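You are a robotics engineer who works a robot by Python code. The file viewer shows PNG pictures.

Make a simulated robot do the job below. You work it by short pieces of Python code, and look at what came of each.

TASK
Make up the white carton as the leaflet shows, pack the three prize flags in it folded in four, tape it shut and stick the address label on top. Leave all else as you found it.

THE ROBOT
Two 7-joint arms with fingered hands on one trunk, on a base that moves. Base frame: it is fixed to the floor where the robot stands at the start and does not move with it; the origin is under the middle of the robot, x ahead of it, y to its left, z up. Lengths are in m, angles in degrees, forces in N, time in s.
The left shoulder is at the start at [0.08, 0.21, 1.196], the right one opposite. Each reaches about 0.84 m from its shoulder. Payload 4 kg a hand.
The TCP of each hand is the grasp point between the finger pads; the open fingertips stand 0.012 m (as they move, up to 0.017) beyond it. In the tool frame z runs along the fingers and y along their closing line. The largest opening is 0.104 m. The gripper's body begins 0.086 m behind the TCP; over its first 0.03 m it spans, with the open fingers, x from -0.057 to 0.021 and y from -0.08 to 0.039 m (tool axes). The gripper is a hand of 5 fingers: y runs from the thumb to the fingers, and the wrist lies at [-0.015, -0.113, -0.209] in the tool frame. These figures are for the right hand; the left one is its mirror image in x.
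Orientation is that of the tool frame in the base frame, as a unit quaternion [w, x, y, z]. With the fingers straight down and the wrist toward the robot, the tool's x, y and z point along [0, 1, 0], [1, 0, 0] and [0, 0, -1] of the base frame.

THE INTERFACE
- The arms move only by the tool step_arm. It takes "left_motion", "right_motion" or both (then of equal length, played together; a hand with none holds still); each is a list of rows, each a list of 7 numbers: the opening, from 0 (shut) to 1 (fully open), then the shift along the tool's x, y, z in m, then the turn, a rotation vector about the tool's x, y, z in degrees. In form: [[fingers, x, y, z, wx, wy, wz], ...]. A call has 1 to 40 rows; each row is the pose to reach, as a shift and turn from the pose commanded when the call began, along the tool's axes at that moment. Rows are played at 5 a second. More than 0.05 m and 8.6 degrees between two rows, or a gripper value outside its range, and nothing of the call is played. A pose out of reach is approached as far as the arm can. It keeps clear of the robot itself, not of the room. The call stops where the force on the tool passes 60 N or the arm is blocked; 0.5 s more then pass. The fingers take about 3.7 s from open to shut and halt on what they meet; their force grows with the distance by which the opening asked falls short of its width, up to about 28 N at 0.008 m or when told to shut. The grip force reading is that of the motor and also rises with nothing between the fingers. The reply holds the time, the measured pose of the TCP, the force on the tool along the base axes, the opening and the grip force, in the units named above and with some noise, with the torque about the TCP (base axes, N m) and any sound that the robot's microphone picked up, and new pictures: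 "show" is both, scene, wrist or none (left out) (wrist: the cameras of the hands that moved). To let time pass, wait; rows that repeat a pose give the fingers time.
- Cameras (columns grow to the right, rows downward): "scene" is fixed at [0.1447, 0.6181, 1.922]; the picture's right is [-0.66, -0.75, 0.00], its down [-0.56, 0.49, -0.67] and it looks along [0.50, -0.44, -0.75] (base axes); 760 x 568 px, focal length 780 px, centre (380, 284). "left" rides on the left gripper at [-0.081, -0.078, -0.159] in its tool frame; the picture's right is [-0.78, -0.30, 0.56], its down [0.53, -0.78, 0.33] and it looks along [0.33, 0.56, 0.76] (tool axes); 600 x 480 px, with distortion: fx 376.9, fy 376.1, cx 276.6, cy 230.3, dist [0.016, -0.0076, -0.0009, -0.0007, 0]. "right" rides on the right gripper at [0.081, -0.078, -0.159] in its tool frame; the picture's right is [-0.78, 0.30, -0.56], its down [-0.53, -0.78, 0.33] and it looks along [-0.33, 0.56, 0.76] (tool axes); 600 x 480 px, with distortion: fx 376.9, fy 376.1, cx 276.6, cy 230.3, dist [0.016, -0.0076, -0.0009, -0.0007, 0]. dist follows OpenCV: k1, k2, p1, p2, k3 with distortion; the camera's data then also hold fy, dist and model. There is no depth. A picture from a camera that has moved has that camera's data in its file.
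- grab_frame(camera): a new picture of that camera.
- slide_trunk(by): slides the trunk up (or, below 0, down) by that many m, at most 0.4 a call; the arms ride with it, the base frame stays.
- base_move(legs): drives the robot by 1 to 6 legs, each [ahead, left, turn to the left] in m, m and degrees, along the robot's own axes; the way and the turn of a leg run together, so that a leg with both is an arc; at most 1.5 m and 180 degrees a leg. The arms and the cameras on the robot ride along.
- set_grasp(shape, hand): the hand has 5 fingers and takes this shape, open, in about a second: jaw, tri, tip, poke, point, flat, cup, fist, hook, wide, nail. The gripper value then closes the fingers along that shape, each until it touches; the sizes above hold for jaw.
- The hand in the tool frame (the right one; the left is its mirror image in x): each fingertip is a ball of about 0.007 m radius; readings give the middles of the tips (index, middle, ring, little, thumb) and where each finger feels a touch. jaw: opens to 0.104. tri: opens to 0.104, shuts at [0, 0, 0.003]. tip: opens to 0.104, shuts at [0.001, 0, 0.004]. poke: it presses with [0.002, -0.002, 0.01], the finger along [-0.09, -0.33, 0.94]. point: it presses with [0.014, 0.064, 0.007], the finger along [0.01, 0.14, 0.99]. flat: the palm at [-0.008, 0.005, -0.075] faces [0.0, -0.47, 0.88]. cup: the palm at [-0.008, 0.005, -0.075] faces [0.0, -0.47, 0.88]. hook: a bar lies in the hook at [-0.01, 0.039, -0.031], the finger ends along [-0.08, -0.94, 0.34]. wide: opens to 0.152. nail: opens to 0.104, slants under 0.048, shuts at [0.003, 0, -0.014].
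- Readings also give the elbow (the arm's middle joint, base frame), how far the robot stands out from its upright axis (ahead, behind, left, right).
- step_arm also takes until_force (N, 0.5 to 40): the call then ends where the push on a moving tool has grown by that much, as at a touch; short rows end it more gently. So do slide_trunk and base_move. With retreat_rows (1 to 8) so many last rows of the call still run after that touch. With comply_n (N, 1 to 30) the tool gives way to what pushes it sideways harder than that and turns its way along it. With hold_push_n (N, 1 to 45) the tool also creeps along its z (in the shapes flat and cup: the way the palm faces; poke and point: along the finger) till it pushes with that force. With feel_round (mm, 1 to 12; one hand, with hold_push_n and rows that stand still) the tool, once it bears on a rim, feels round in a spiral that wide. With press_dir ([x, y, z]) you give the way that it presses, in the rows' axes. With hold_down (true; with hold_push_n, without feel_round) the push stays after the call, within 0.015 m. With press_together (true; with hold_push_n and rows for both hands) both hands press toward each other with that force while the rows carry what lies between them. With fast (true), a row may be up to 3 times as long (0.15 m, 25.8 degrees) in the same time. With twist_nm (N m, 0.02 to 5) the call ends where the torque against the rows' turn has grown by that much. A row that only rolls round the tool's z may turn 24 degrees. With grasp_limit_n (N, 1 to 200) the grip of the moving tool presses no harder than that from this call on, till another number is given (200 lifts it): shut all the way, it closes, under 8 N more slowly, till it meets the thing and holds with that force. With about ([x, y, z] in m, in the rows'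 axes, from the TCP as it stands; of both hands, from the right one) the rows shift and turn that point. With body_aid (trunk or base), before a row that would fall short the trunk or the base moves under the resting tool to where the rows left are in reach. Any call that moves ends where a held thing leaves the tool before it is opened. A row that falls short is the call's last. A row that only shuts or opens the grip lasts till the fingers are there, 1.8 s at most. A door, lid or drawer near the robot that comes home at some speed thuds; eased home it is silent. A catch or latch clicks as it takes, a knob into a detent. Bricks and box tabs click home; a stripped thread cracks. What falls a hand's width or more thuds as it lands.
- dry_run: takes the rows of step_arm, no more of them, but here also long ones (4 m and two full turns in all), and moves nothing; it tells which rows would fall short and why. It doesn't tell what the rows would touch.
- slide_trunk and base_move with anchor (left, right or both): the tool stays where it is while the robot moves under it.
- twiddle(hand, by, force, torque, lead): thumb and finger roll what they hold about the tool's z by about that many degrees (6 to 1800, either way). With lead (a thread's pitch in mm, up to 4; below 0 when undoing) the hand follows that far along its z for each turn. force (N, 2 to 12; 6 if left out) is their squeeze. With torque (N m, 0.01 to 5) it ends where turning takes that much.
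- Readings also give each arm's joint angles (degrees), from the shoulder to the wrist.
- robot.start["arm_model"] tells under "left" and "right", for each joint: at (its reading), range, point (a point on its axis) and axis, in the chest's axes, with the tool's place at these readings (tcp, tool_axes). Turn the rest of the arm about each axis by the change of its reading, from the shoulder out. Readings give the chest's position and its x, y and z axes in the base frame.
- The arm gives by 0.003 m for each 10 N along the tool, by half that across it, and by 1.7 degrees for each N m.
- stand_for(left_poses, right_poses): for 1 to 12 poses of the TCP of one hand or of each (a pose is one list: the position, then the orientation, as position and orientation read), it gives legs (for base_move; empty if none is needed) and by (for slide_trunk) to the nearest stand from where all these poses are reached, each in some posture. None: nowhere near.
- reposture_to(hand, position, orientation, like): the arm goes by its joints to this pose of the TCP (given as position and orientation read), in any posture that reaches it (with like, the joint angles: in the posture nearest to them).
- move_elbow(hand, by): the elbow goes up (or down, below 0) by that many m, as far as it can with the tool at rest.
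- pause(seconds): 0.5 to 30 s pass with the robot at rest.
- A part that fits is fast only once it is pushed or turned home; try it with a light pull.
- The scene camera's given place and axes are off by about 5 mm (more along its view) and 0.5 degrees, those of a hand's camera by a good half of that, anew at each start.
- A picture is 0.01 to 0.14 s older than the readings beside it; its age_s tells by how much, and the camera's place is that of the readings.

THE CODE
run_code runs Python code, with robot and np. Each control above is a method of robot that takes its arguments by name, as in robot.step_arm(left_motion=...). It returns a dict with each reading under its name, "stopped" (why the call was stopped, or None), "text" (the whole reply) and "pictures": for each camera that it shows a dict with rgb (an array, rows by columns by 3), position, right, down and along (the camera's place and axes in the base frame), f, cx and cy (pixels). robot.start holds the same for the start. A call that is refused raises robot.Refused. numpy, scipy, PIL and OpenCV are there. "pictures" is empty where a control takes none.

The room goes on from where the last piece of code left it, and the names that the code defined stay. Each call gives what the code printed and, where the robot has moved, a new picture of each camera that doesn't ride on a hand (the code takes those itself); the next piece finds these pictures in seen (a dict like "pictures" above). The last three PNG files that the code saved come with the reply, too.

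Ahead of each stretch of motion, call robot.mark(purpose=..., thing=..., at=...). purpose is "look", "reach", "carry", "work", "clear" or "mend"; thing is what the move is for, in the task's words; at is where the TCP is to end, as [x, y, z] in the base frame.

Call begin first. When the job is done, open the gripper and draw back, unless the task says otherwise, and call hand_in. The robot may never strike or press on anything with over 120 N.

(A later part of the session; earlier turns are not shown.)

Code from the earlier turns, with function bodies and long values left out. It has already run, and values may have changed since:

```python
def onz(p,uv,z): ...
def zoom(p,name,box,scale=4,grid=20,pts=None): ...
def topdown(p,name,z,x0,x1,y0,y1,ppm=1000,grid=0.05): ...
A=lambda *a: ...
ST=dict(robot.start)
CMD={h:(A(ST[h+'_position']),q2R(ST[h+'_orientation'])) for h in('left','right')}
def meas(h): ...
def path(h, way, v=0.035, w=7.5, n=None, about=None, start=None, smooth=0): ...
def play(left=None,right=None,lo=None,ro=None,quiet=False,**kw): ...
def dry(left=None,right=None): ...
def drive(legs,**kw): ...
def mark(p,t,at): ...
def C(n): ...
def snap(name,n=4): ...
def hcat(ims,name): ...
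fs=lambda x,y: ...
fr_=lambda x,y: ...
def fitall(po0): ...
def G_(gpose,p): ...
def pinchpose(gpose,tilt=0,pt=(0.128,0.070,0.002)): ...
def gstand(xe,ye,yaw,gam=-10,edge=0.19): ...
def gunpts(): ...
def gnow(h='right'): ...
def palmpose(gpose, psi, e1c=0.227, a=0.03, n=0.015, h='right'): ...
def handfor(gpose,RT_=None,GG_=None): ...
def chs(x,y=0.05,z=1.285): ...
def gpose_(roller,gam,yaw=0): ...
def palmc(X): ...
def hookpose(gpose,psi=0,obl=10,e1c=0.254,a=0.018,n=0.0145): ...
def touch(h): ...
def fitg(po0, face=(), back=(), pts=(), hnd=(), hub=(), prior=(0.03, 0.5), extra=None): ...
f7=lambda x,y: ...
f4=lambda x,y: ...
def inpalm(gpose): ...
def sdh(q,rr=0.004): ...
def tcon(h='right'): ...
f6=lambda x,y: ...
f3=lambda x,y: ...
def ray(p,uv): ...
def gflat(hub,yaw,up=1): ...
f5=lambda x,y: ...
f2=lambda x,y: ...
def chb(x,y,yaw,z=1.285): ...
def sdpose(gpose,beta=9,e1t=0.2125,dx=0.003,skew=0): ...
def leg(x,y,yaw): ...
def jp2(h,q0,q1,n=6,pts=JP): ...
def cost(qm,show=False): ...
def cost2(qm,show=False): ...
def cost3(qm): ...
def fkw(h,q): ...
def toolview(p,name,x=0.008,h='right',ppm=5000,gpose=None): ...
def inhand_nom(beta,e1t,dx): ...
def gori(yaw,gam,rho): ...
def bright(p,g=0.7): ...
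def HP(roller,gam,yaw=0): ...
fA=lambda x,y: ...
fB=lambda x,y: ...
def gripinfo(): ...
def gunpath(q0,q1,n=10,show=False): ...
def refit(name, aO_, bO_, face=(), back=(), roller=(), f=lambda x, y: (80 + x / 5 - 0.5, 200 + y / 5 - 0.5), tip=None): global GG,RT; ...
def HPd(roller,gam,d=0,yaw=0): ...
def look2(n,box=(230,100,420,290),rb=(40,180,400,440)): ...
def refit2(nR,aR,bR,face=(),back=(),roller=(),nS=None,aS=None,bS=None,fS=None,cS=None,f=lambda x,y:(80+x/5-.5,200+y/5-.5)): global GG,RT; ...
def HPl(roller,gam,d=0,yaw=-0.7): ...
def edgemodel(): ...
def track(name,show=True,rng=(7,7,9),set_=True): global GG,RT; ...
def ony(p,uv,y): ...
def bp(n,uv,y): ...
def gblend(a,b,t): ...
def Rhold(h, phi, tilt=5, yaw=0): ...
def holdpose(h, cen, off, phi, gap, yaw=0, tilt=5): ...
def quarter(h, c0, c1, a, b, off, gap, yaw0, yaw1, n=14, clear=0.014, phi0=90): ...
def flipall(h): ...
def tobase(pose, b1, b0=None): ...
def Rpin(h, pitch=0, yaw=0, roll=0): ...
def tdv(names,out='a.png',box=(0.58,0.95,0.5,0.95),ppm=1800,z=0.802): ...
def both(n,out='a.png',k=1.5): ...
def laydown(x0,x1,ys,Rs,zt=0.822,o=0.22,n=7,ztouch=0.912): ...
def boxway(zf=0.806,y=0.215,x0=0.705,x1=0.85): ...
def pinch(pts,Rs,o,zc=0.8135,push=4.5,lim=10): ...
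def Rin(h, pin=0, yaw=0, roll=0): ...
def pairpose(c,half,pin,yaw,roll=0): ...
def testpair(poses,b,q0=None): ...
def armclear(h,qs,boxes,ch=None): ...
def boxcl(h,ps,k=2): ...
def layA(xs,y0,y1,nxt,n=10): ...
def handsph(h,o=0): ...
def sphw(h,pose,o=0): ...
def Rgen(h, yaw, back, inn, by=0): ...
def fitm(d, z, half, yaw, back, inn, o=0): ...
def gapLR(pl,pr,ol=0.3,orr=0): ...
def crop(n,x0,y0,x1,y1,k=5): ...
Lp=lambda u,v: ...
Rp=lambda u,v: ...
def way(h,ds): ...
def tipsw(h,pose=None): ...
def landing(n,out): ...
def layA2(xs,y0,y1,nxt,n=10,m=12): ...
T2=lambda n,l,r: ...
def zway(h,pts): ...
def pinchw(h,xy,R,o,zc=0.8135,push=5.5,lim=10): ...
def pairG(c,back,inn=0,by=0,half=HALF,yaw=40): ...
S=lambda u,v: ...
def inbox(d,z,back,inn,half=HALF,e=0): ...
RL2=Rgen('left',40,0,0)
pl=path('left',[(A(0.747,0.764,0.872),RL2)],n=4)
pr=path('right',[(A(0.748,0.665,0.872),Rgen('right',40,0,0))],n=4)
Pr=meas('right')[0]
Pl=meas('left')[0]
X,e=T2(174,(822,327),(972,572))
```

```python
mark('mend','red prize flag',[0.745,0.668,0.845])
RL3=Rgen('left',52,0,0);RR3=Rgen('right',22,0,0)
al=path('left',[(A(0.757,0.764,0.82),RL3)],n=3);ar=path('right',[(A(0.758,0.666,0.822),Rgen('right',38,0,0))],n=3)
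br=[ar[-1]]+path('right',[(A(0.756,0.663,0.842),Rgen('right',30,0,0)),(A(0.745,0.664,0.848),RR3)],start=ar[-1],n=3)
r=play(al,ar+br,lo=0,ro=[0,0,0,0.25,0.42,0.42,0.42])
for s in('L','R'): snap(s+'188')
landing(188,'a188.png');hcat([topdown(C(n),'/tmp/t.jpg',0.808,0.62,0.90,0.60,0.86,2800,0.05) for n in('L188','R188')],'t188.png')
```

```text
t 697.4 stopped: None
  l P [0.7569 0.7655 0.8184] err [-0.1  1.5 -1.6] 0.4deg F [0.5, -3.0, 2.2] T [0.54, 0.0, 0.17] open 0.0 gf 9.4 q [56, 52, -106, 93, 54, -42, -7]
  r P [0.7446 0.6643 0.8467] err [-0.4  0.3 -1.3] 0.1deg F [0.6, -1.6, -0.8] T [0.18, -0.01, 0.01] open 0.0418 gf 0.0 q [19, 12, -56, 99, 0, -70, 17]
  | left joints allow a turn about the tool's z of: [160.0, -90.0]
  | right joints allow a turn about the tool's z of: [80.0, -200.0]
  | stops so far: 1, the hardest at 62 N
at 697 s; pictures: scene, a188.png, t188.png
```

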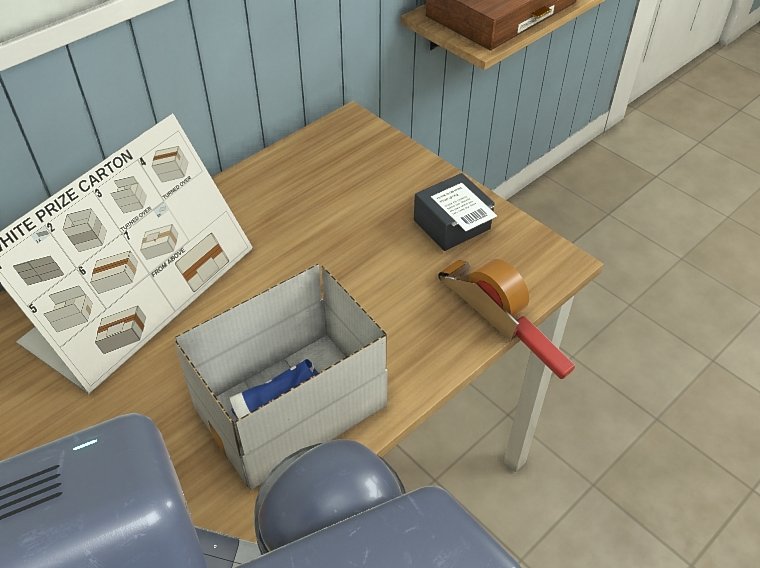

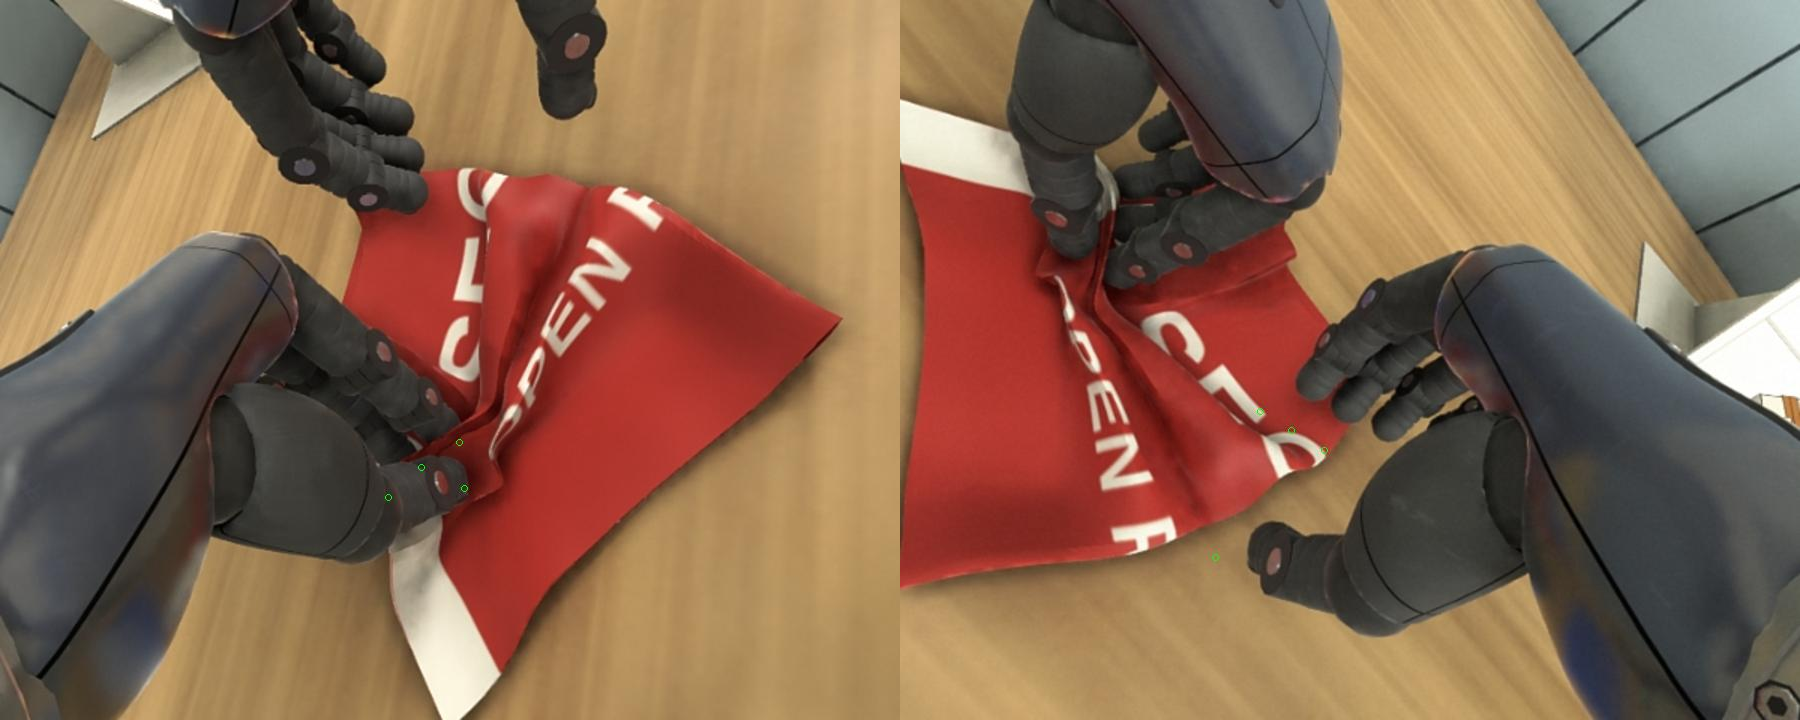

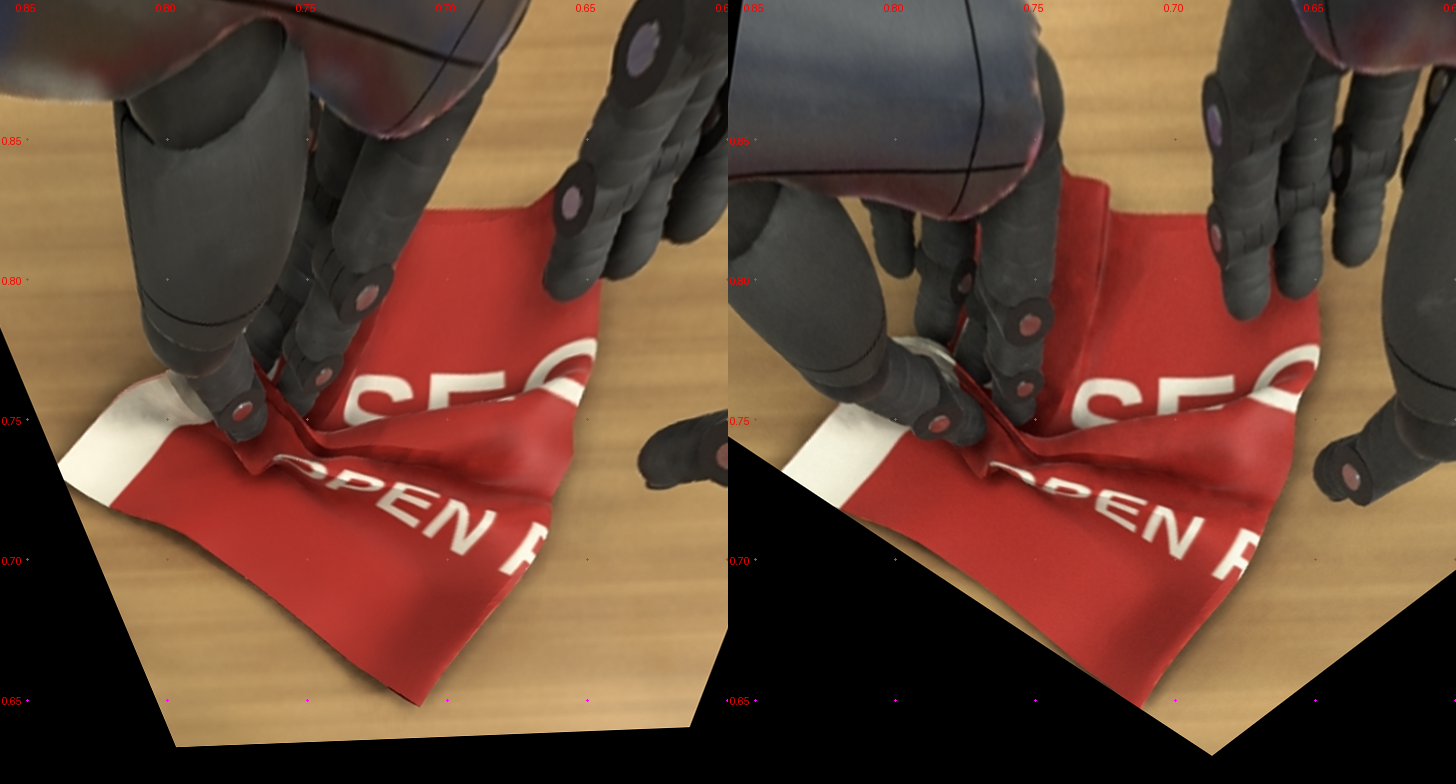

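```python
tg=(A(0.728,0.680,0.8135),RR3)
print(gapLR(CMD['left'],tg,0,0.35),gapLR(CMD['left'],(tg[0]+A(0,0,0.025),RR3),0,0.35),gapLR(CMD['left'],(tg[0],Rgen('right',28,0,0)),0,0.35),gapLR(CMD['left'],(tg[0],Rgen('right',32,0,0)),0,0.35))
```

```text
0.012 0.01 0.01 0.009
at 697 s; pictures: none, as the robot has not moved
```

```python
r=play(None,path('right',[(A(0.729,0.679,0.838),RR3)],n=2),ro=0.35,quiet=True)
r=pinchw('right',(0.728,0.680),RR3,0.35,push=5)
snap('R189');snap('L189')
mark('work','red prize flag',[0.747,0.714,0.875])
pl=path('left',[(A(0.752,0.765,0.835),Rgen('left',46,0,0)),(A(0.747,0.763,0.872),RL2)],n=5);pr=path('right',[(A(0.735,0.675,0.832),Rgen('right',30,0,0)),(A(0.746,0.668,0.872),Rgen('right',40,0,0))],n=5)
print([gapLR(a,b,0,0) for a,b in zip(pl,pr)])
both(189,'a189.png')
```

```text
t 702.0 stopped: None
  r P [0.7271 0.6807 0.8147] err [-0.9  0.7  1.2] 0.3deg F [1.7, 0.9, 4.7] T [0.03, 0.12, -0.03] open 0.0 gf 9.7 q [17, 7, -57, 96, -5, -64, 19]
  | left_mean force: [0.37, -3.63, 2.26]
  | right_mean force: [1.89, 0.35, 5.38]
  | right joints allow a turn about the tool's z of: [90.0, -200.0]
  | stops so far: 1, the hardest at 62 N
right [[0.0069, 0.0058, 0.0047], [-0.0113, 0.0061, 0.0057], [-0.0277, 0.0007, -0.0006], [-0.0426, 0.0017, -0.0119], [0.001, -0.0098, 0.0043]]
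[np.float64(0.013), np.float64(0.014), np.float64(0.015), np.float64(0.015), np.float64(0.016)]
at 702 s; pictures: scene, a189.png
```

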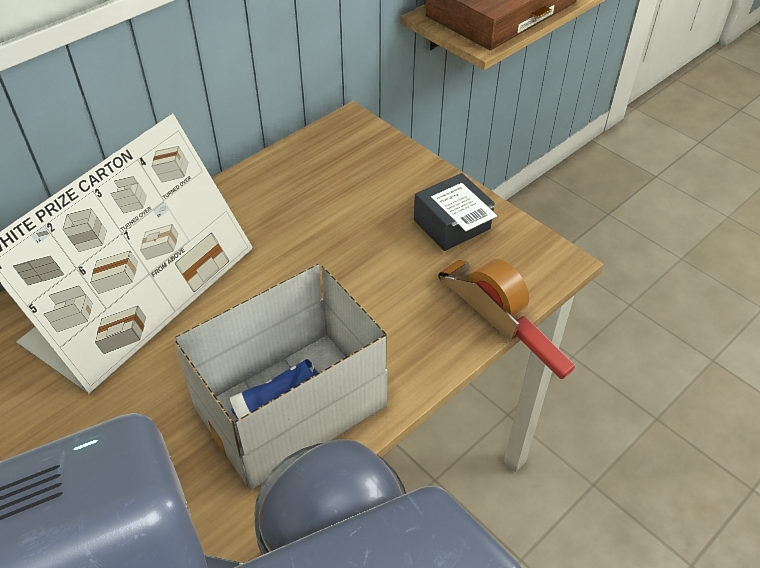

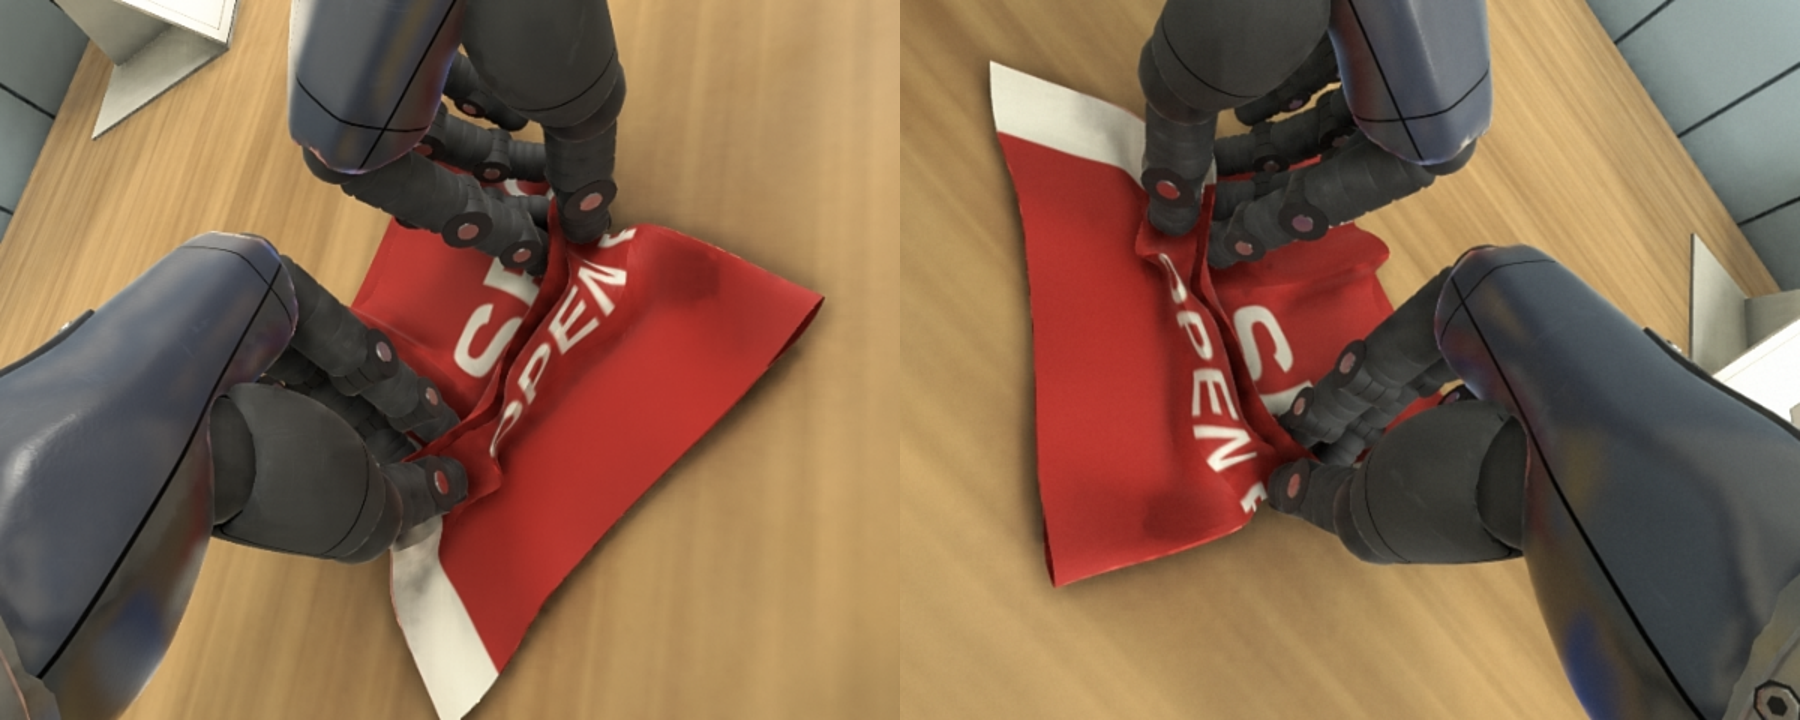

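```python
pl=path('left',[(A(0.752,0.765,0.835),Rgen('left',46,0,0)),(A(0.747,0.762,0.875),RL2)],n=5);pr=path('right',[(A(0.733,0.677,0.832),Rgen('right',29,0,0)),(A(0.746,0.670,0.875),Rgen('right',38,0,0))],n=5)
print([gapLR(a,b,0,0) for a,b in zip(pl,pr)])
r=play(pl,pr,lo=0,ro=0)
for s in('L','R'): snap(s+'190')
both(190,'a190.png')
```

```text
[np.float64(0.012), np.float64(0.013), np.float64(0.013), np.float64(0.013), np.float64(0.014)]
t 703.5 stopped: None
  l P [0.7469 0.7624 0.8733] err [-0.1  0.4 -1.7] 0.3deg F [0.6, -5.2, 0.0] T [0.24, -0.02, -0.03] open 0.0 gf 9.9 q [59, 50, -101, 106, 41, -54, 13]
  r P [0.7448 0.6714 0.8733] err [-1.2  1.4 -1.7] 0.4deg F [-0.4, 4.4, -2.0] T [-0.2, 0.01, -0.22] open 0.0 gf 10.1 q [20, 18, -55, 100, 15, -73, 0]
  | left joints allow a turn about the tool's z of: [190.0, -90.0]
  | right joints allow a turn about the tool's z of: [90.0, -190.0]
  | stops so far: 1, the hardest at 62 N
at 704 s; pictures: scene, a190.png
```

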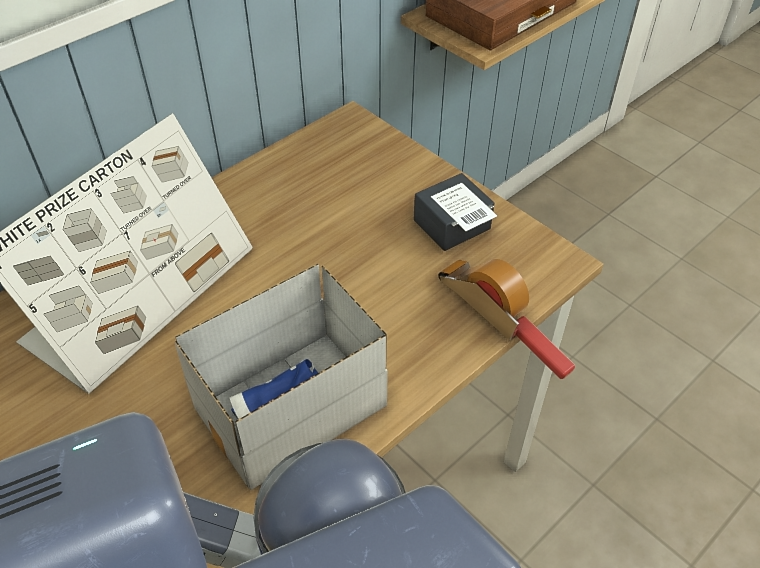

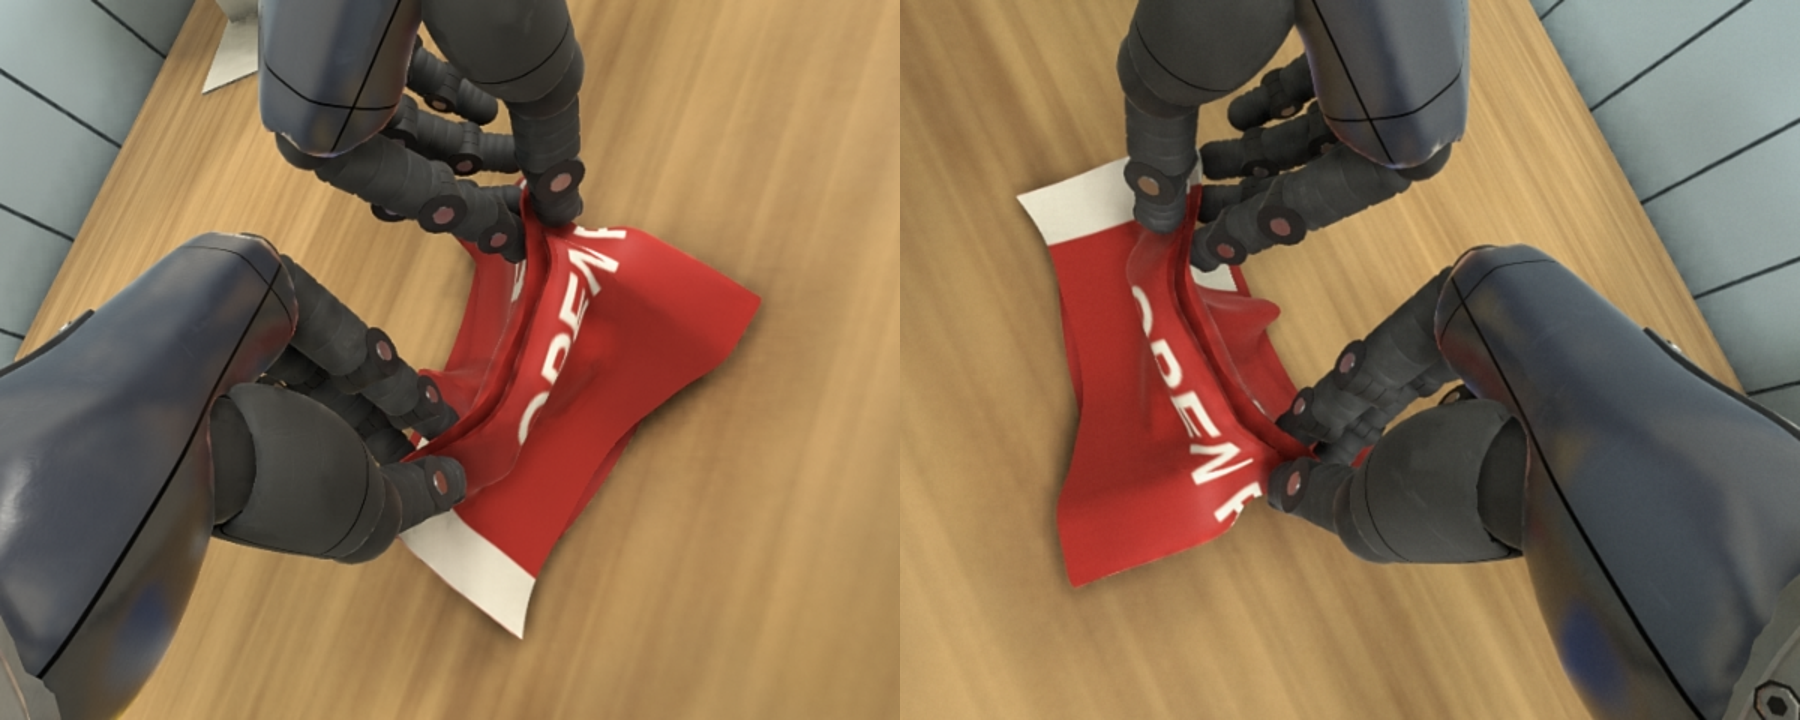

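```python
mark('carry','red prize flag',[0.77,0.258,1.125])
HALF=0.0452
w=[pairG((0.746,0.716,0.96),0,half=HALF),pairG((0.765,0.715,1.125),10,half=HALF)]
pl=path('left',[x['left'] for x in w],n=8,smooth=0.5);pr=path('right',[x['right'] for x in w],n=8,smooth=0.5)
print([gapLR(a,b,0,0) for a,b in zip(pl,pr)]);dry(pl,pr)
r=play(pl,pr,lo=0,ro=0)
r=drive([leg(0.308,0.247,-4.7)])
for s in('sc','L','R'): snap(s+'191')
both(191,'a191.png');zoom(C('sc191'),'s191.png',(130,200,450,500),4,0)
```

```text
[np.float64(0.013), np.float64(0.012), np.float64(0.012), np.float64(0.012), np.float64(0.012), np.float64(0.012), np.float64(0.012), np.float64(0.012)]
every row is in reach
left fingertips at the last pose, as now bent (base frame): [[0.763, 0.752, 1.118], [0.774, 0.768, 1.116], [0.782, 0.783, 1.12], [0.796, 0.793, 1.13], [0.754, 0.767, 1.121]]
right fingertips at the last pose, as now bent (base frame): [[0.765, 0.679, 1.118], [0.776, 0.666, 1.116], [0.784, 0.649, 1.12], [0.797, 0.639, 1.13], [0.758, 0.665, 1.121]]
t 705.9 stopped: None
  l P [0.7649 0.7601 1.123 ] err [-0.1 -0.1 -2. ] 0.4deg F [0.1, -5.5, 0.7] T [0.47, -0.09, 0.01] open 0.0 gf 9.6 q [40, 83, -63, 101, 83, -87, 20]
  r P [0.7652 0.6705 1.1228] err [ 0.2  0.7 -2.2] 0.4deg F [-0.3, 2.7, -1.0] T [0.03, 0.16, -0.14] open 0.0 gf 9.7 q [8, 66, -39, 94, 54, -108, 20]
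  | left joints allow a turn about the tool's z of: [110.0, -90.0]
  | right joints allow a turn about the tool's z of: [100.0, -110.0]
  | stops so far: 1, the hardest at 62 N
t 709.0 stopped: None
  l P [0.7754 0.3059 1.1228] err [0. 0. 0.] 0.0deg F [1.6, -4.5, 1.3] T [0.45, 0.12, 0.0] open 0.0 gf 9.5 q [40, 83, -63, 101, 83, -87, 20]
  r P [0.7694 0.2168 1.1232] err [0. 0. 0.] 0.0deg F [0.5, 2.9, -0.4] T [-0.24, 0.21, -0.1] open 0.0 gf 9.6 q [7, 66, -39, 94, 54, -108, 20]
  | stops so far: 1, the hardest at 62 N
[0.3053, 0.2475, -4.8] [0.312, 0.2491, 1.2501]
at 710 s; pictures: scene, a191.png, s191.png
```

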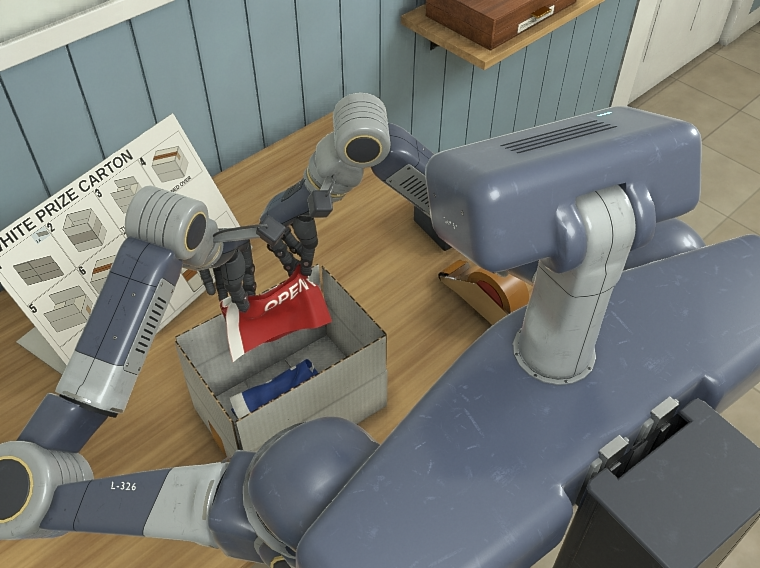

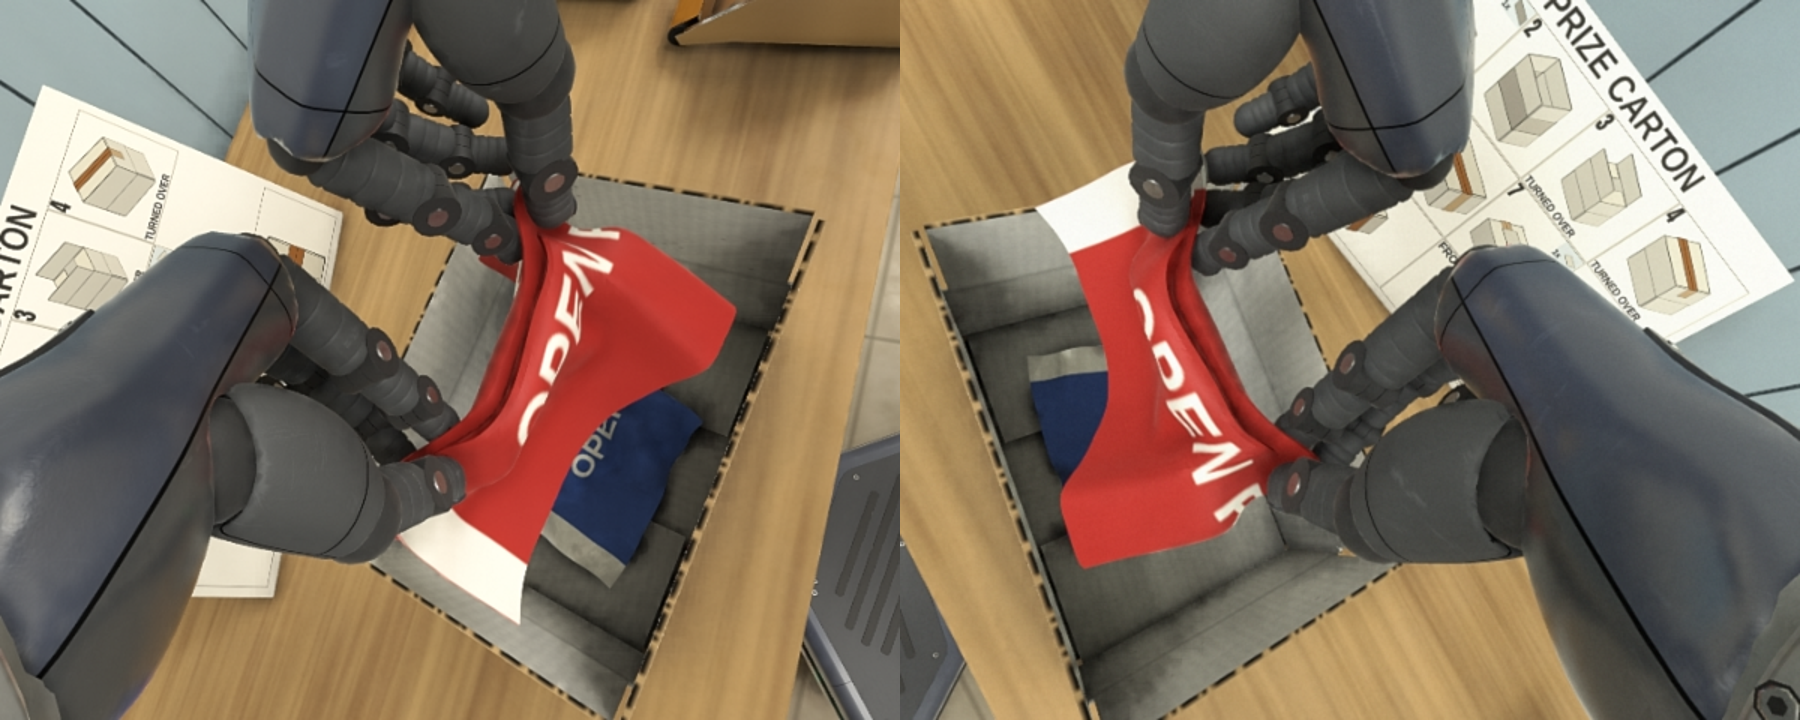

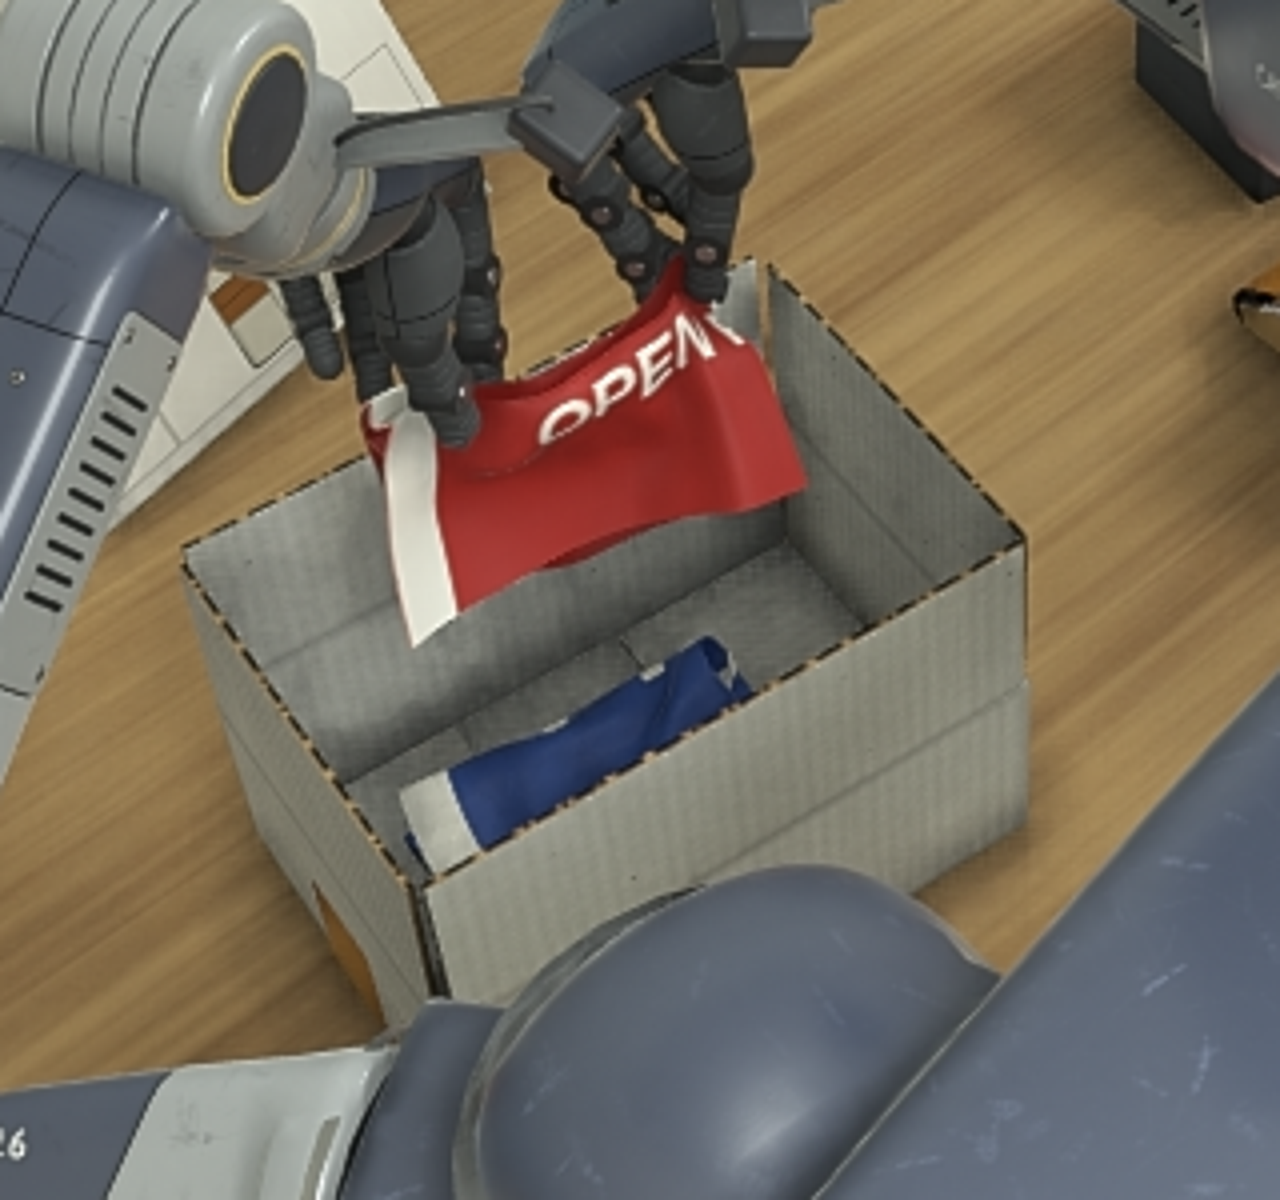

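```python
mark('carry','red prize flag',[0.797,0.253,0.852])
seq=[(-0.008,1.0,12,0),(-0.045,0.935,24,0),(-0.054,0.898,24,0),(-0.015,0.872,12,1),(0.021,0.852,5,1)]
for s in seq: print(s,[np.round(x,3) for x in fitm(s[0],s[1],HALF+0.003,40,s[2],s[3])])
w=[inbox(*s,half=HALF,e=-0.003) for s in seq]
pl=path('left',[x['left'] for x in w],n=15,smooth=0.5);pr=path('right',[x['right'] for x in w],n=15,smooth=0.5)
print([gapLR(a,b,0,0) for a,b in zip(pl,pr)]);dry(pl,pr)
r=play(pl,pr,lo=0,ro=0)
for s in('L','R'): snap(s+'192')
both(192,'a192.png')
```

```text
(-0.008, 1.0, 12, 0) [array([-0.1, -0.1, -0.1]), array([-0.067, -0.069, -0.055]), np.float64(0.018)]
(-0.045, 0.935, 24, 0) [array([-0.1, -0.1, -0.1]), array([-0.02 , -0.042, -0.042]), np.float64(0.018)]
(-0.054, 0.898, 24, 0) [array([-0.018, -0.083, -0.042]), array([-0.011, -0.051, -0.019]), np.float64(0.018)]
(-0.015, 0.872, 12, 1) [array([-0.046, -0.037, -0.042]), array([-0.036, -0.024, -0.004]), np.float64(0.015)]
(0.021, 0.852, 5, 1) [array([-0.068,  0.   , -0.042]), array([-0.048,  0.003,  0.005]), np.float64(0.015)]
[np.float64(0.011), np.float64(0.011), np.float64(0.011), np.float64(0.011), np.float64(0.012), np.float64(0.012), np.float64(0.012), np.float64(0.012), np.float64(0.012), np.float64(0.012), np.float64(0.011), np.float64(0.01), np.float64(0.009), np.float64(0.009), np.float64(0.009)]
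every row is in reach
left fingertips at the last pose, as now bent (base frame): [[0.799, 0.289, 0.847], [0.812, 0.305, 0.847], [0.821, 0.319, 0.851], [0.834, 0.327, 0.862], [0.792, 0.306, 0.849]]
right fingertips at the last pose, as now bent (base frame): [[0.794, 0.217, 0.847], [0.804, 0.203, 0.846], [0.81, 0.185, 0.851], [0.821, 0.174, 0.862], [0.785, 0.203, 0.849]]
t 713.1 stopped: None
  l P [0.8003 0.2975 0.8507] err [-1.1 -0.3 -1.3] 0.2deg F [-0.3, -6.1, 0.2] T [0.49, 0.04, 0.12] open 0.0 gf 10.6 q [46, 51, -93, 91, 49, -55, 7]
  r P [0.7929 0.2086 0.8517] err [-1.1  0.9 -0.3] 0.0deg F [-0.2, 2.8, 2.1] T [-0.32, 0.18, -0.14] open 0.0 gf 9.9 q [21, 31, -60, 86, 29, -69, 2]
  | left joints allow a turn about the tool's z of: [160.0, -90.0]
  | right joints allow a turn about the tool's z of: [90.0, -120.0]
  | stops so far: 1, the hardest at 62 N
at 713 s; pictures: scene, a192.png
```

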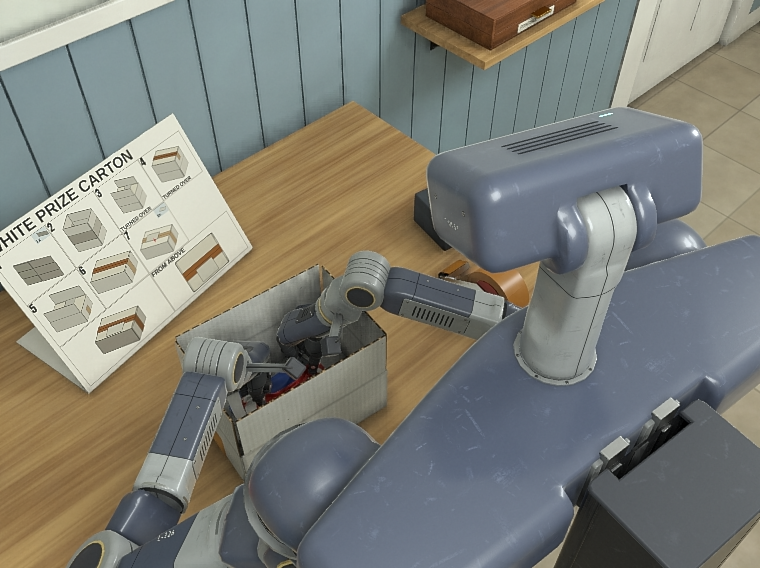

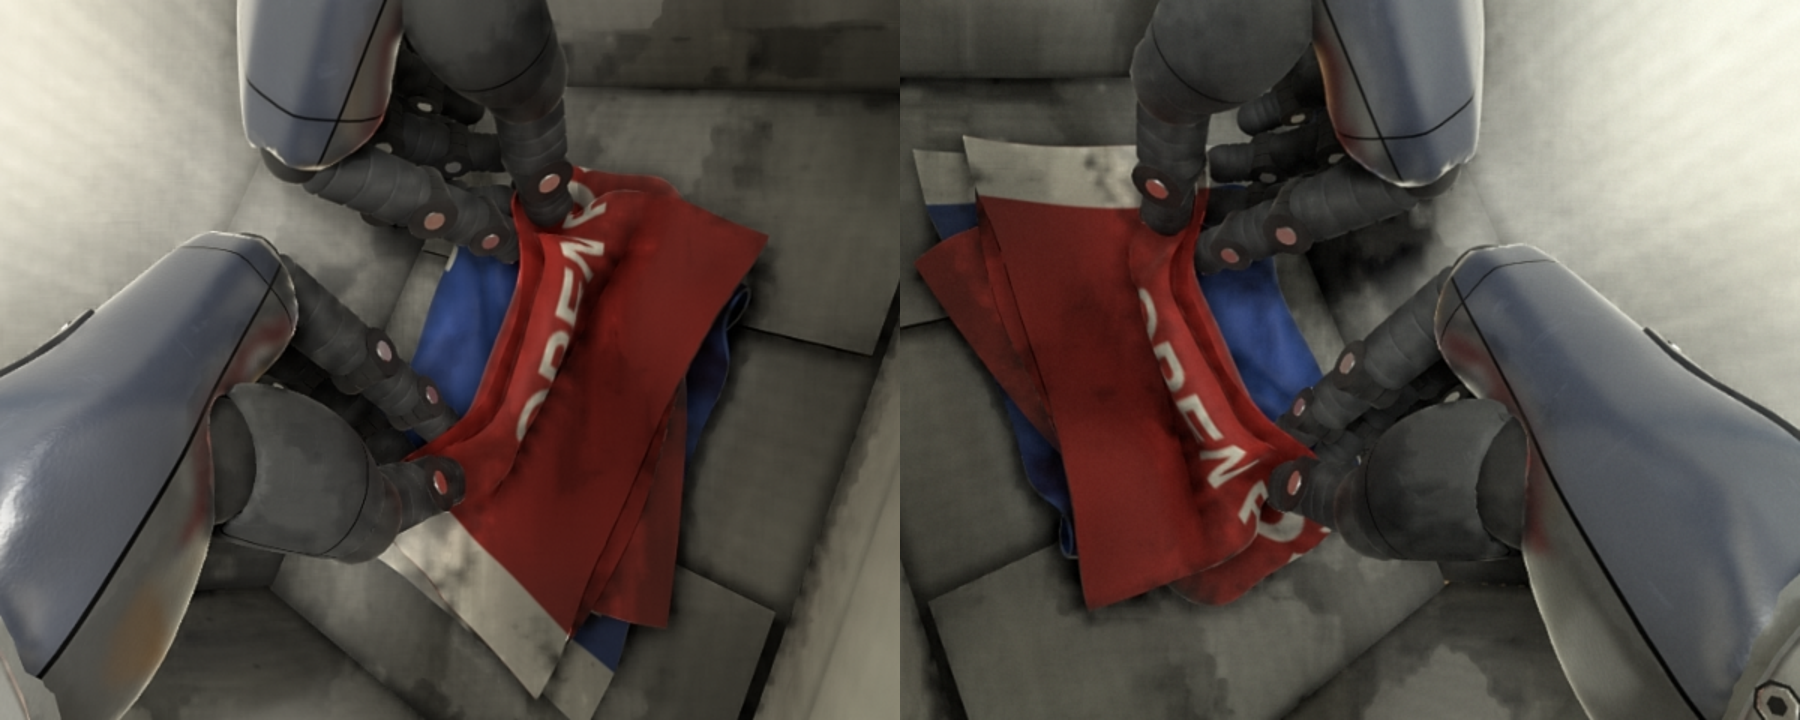

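```python
mark('clear','red prize flag',[0.767,0.258,1.07])
def letgo(z,half,e=0):
    out=[(0.02,z,5,1),(0.019,z+0.045,6,1),(0.005,0.96,10,0),(-0.01,1.07,12,0)]
    w=[inbox(*s,half=half,e=e) for s in out]
    P={h:[w[0][h]]*2+path(h,[x[h] for x in w[1:]],start=w[0][h],n=8,smooth=0.5) for h in('left','right')}
    return play(P['left'],P['right'],lo=0.24,ro=0.24)
r=letgo(0.853,0.049,-0.003)
for s in('sc','L','R'): snap(s+'193')
both(193,'a193.png');hcat([topdown(C(n),'/tmp/t.jpg',0.825,0.66,0.90,0.11,0.41,2600,0.05) for n in('L193','R193')],'t193.png')
```

```text
t 715.9 stopped: None
  l P [0.7704 0.3048 1.0706] err [-0.4  0.6  0.6] 0.4deg F [0.2, -2.5, 0.0] T [0.46, -0.09, -0.04] open 0.0258 gf 0.0 q [41, 76, -69, 102, 78, -83, 19]
  r P [0.7624 0.2077 1.0704] err [-0.4  1.2  0.4] 0.4deg F [0.3, -0.1, -1.1] T [-0.06, 0.1, -0.18] open 0.0252 gf 0.0 q [13, 58, -44, 98, 52, -103, 18]
  | left joints allow a turn about the tool's z of: [120.0, -100.0]
  | right joints allow a turn about the tool's z of: [100.0, -110.0]
  | stops so far: 1, the hardest at 62 N
at 716 s; pictures: scene, a193.png, t193.png
```

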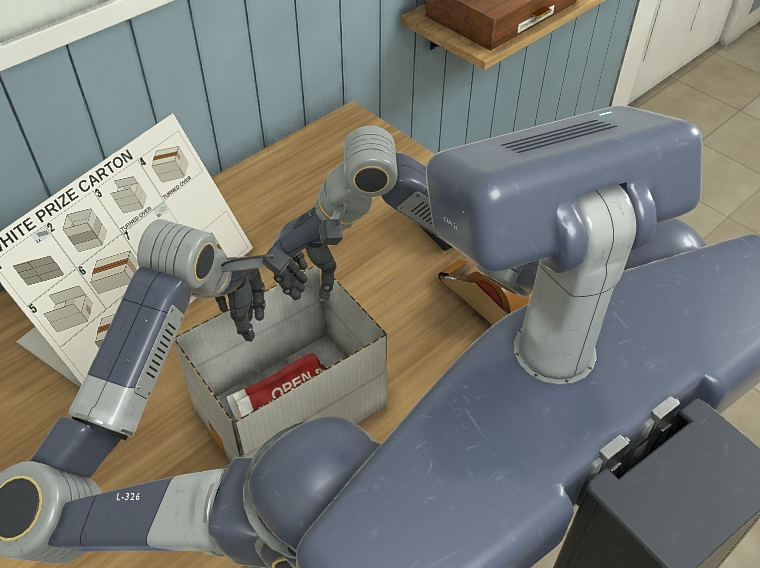

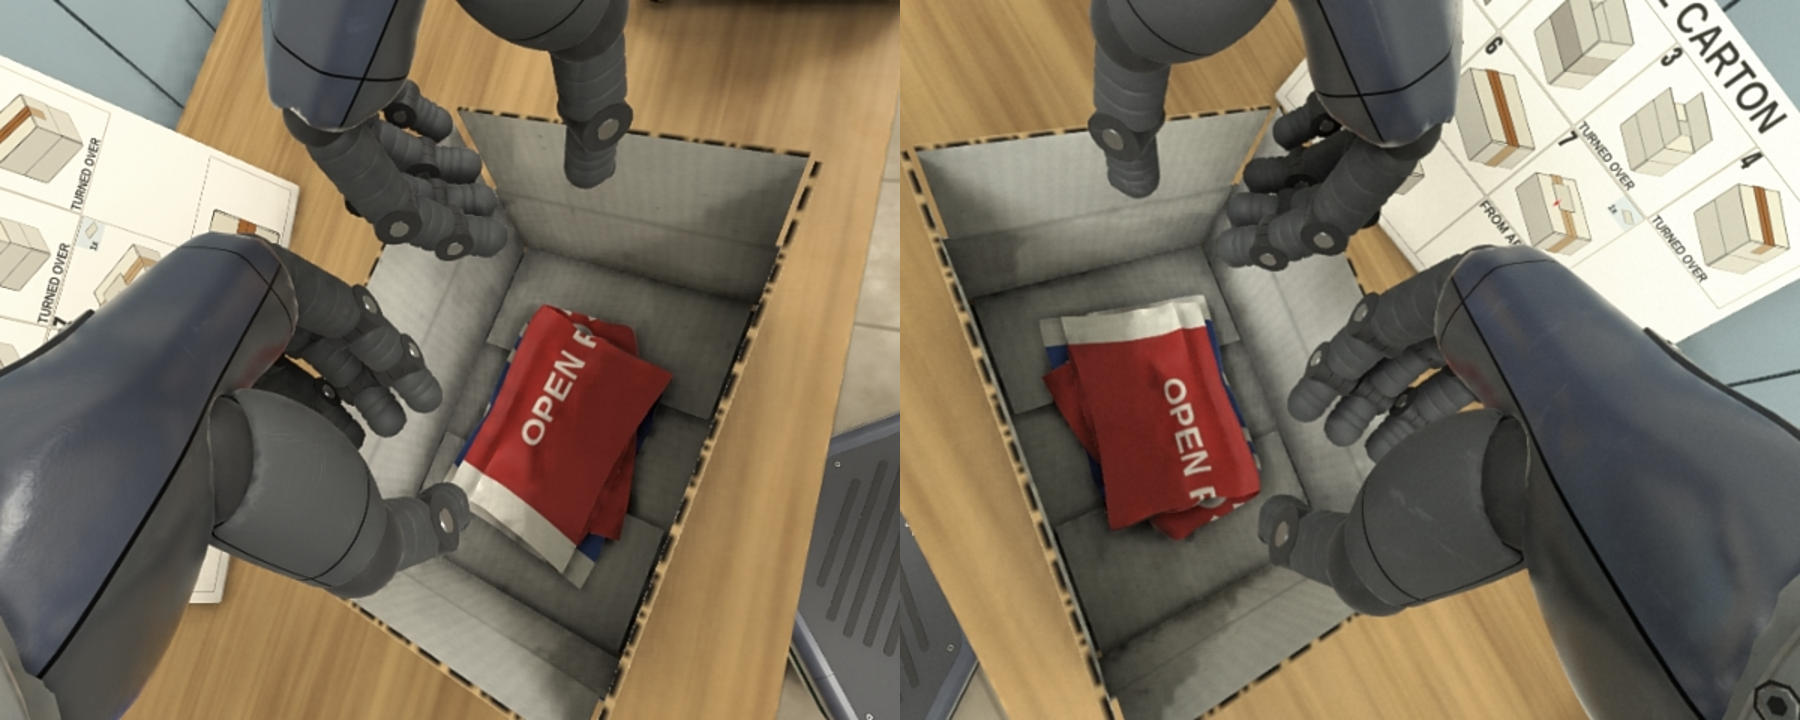

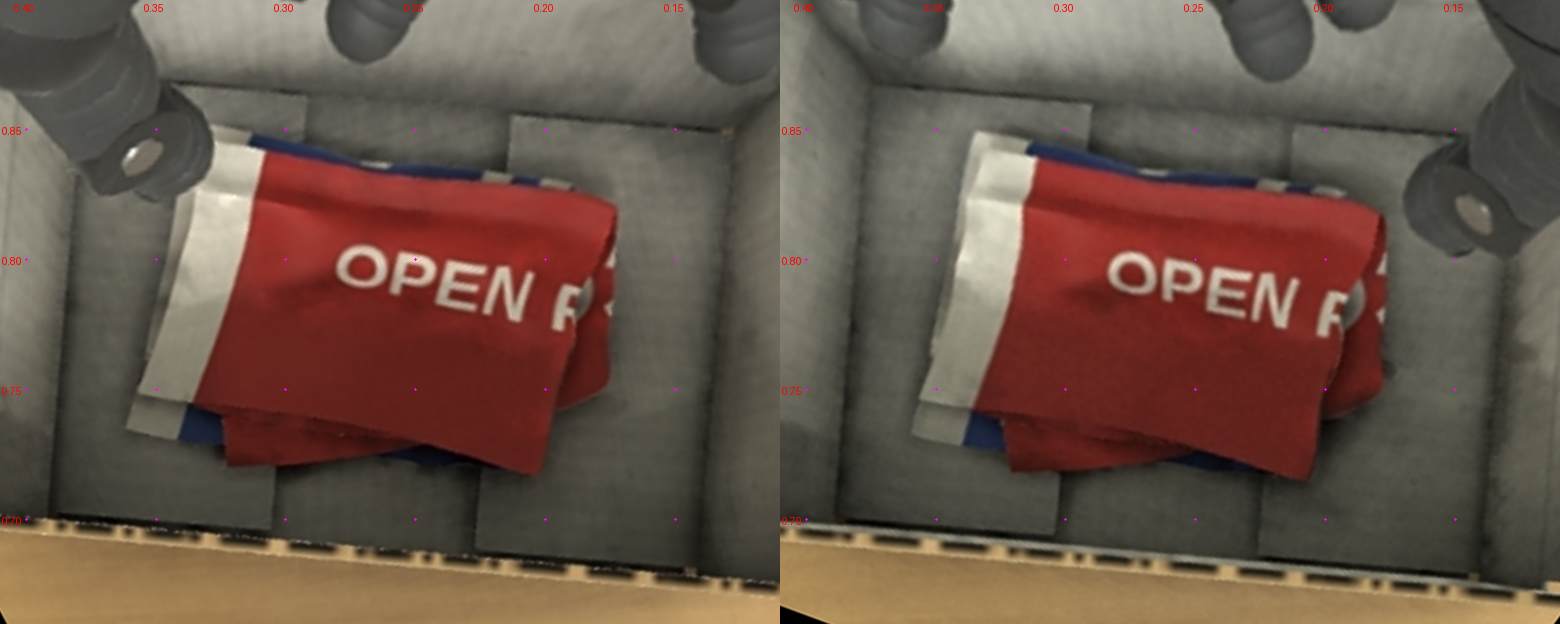

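```python
mark('reach','yellow prize flag',[0.72,1.06,1.07])
r=drive([leg(0.26,1.0,0)])
for s in('L','R'): snap(s+'194')
hcat([topdown(C(n),'/tmp/t.jpg',0.801,0.55,0.92,0.88,1.30,1900,0.05) for n in('L194','R194')],'t194.png')
```

```text
t 720.2 stopped: None
  l P [0.7212 1.0882 1.0704] err [0. 0. 0.] 0.0deg F [0.1, -1.1, -1.1] T [0.24, -0.07, -0.09] open 0.0258 gf 0.0 q [41, 76, -69, 102, 78, -83, 18]
  r P [0.7206 0.9903 1.07  ] err [0. 0. 0.] 0.0deg F [1.1, 1.3, 0.2] T [-0.4, 0.44, -0.01] open 0.0252 gf 0.1 q [13, 58, -44, 98, 52, -103, 18]
  | stops so far: 1, the hardest at 62 N
[0.2647, 1.0001, -0.3] [0.2676, 0.9986, 1.2508]
at 720 s; pictures: scene, t194.png
```

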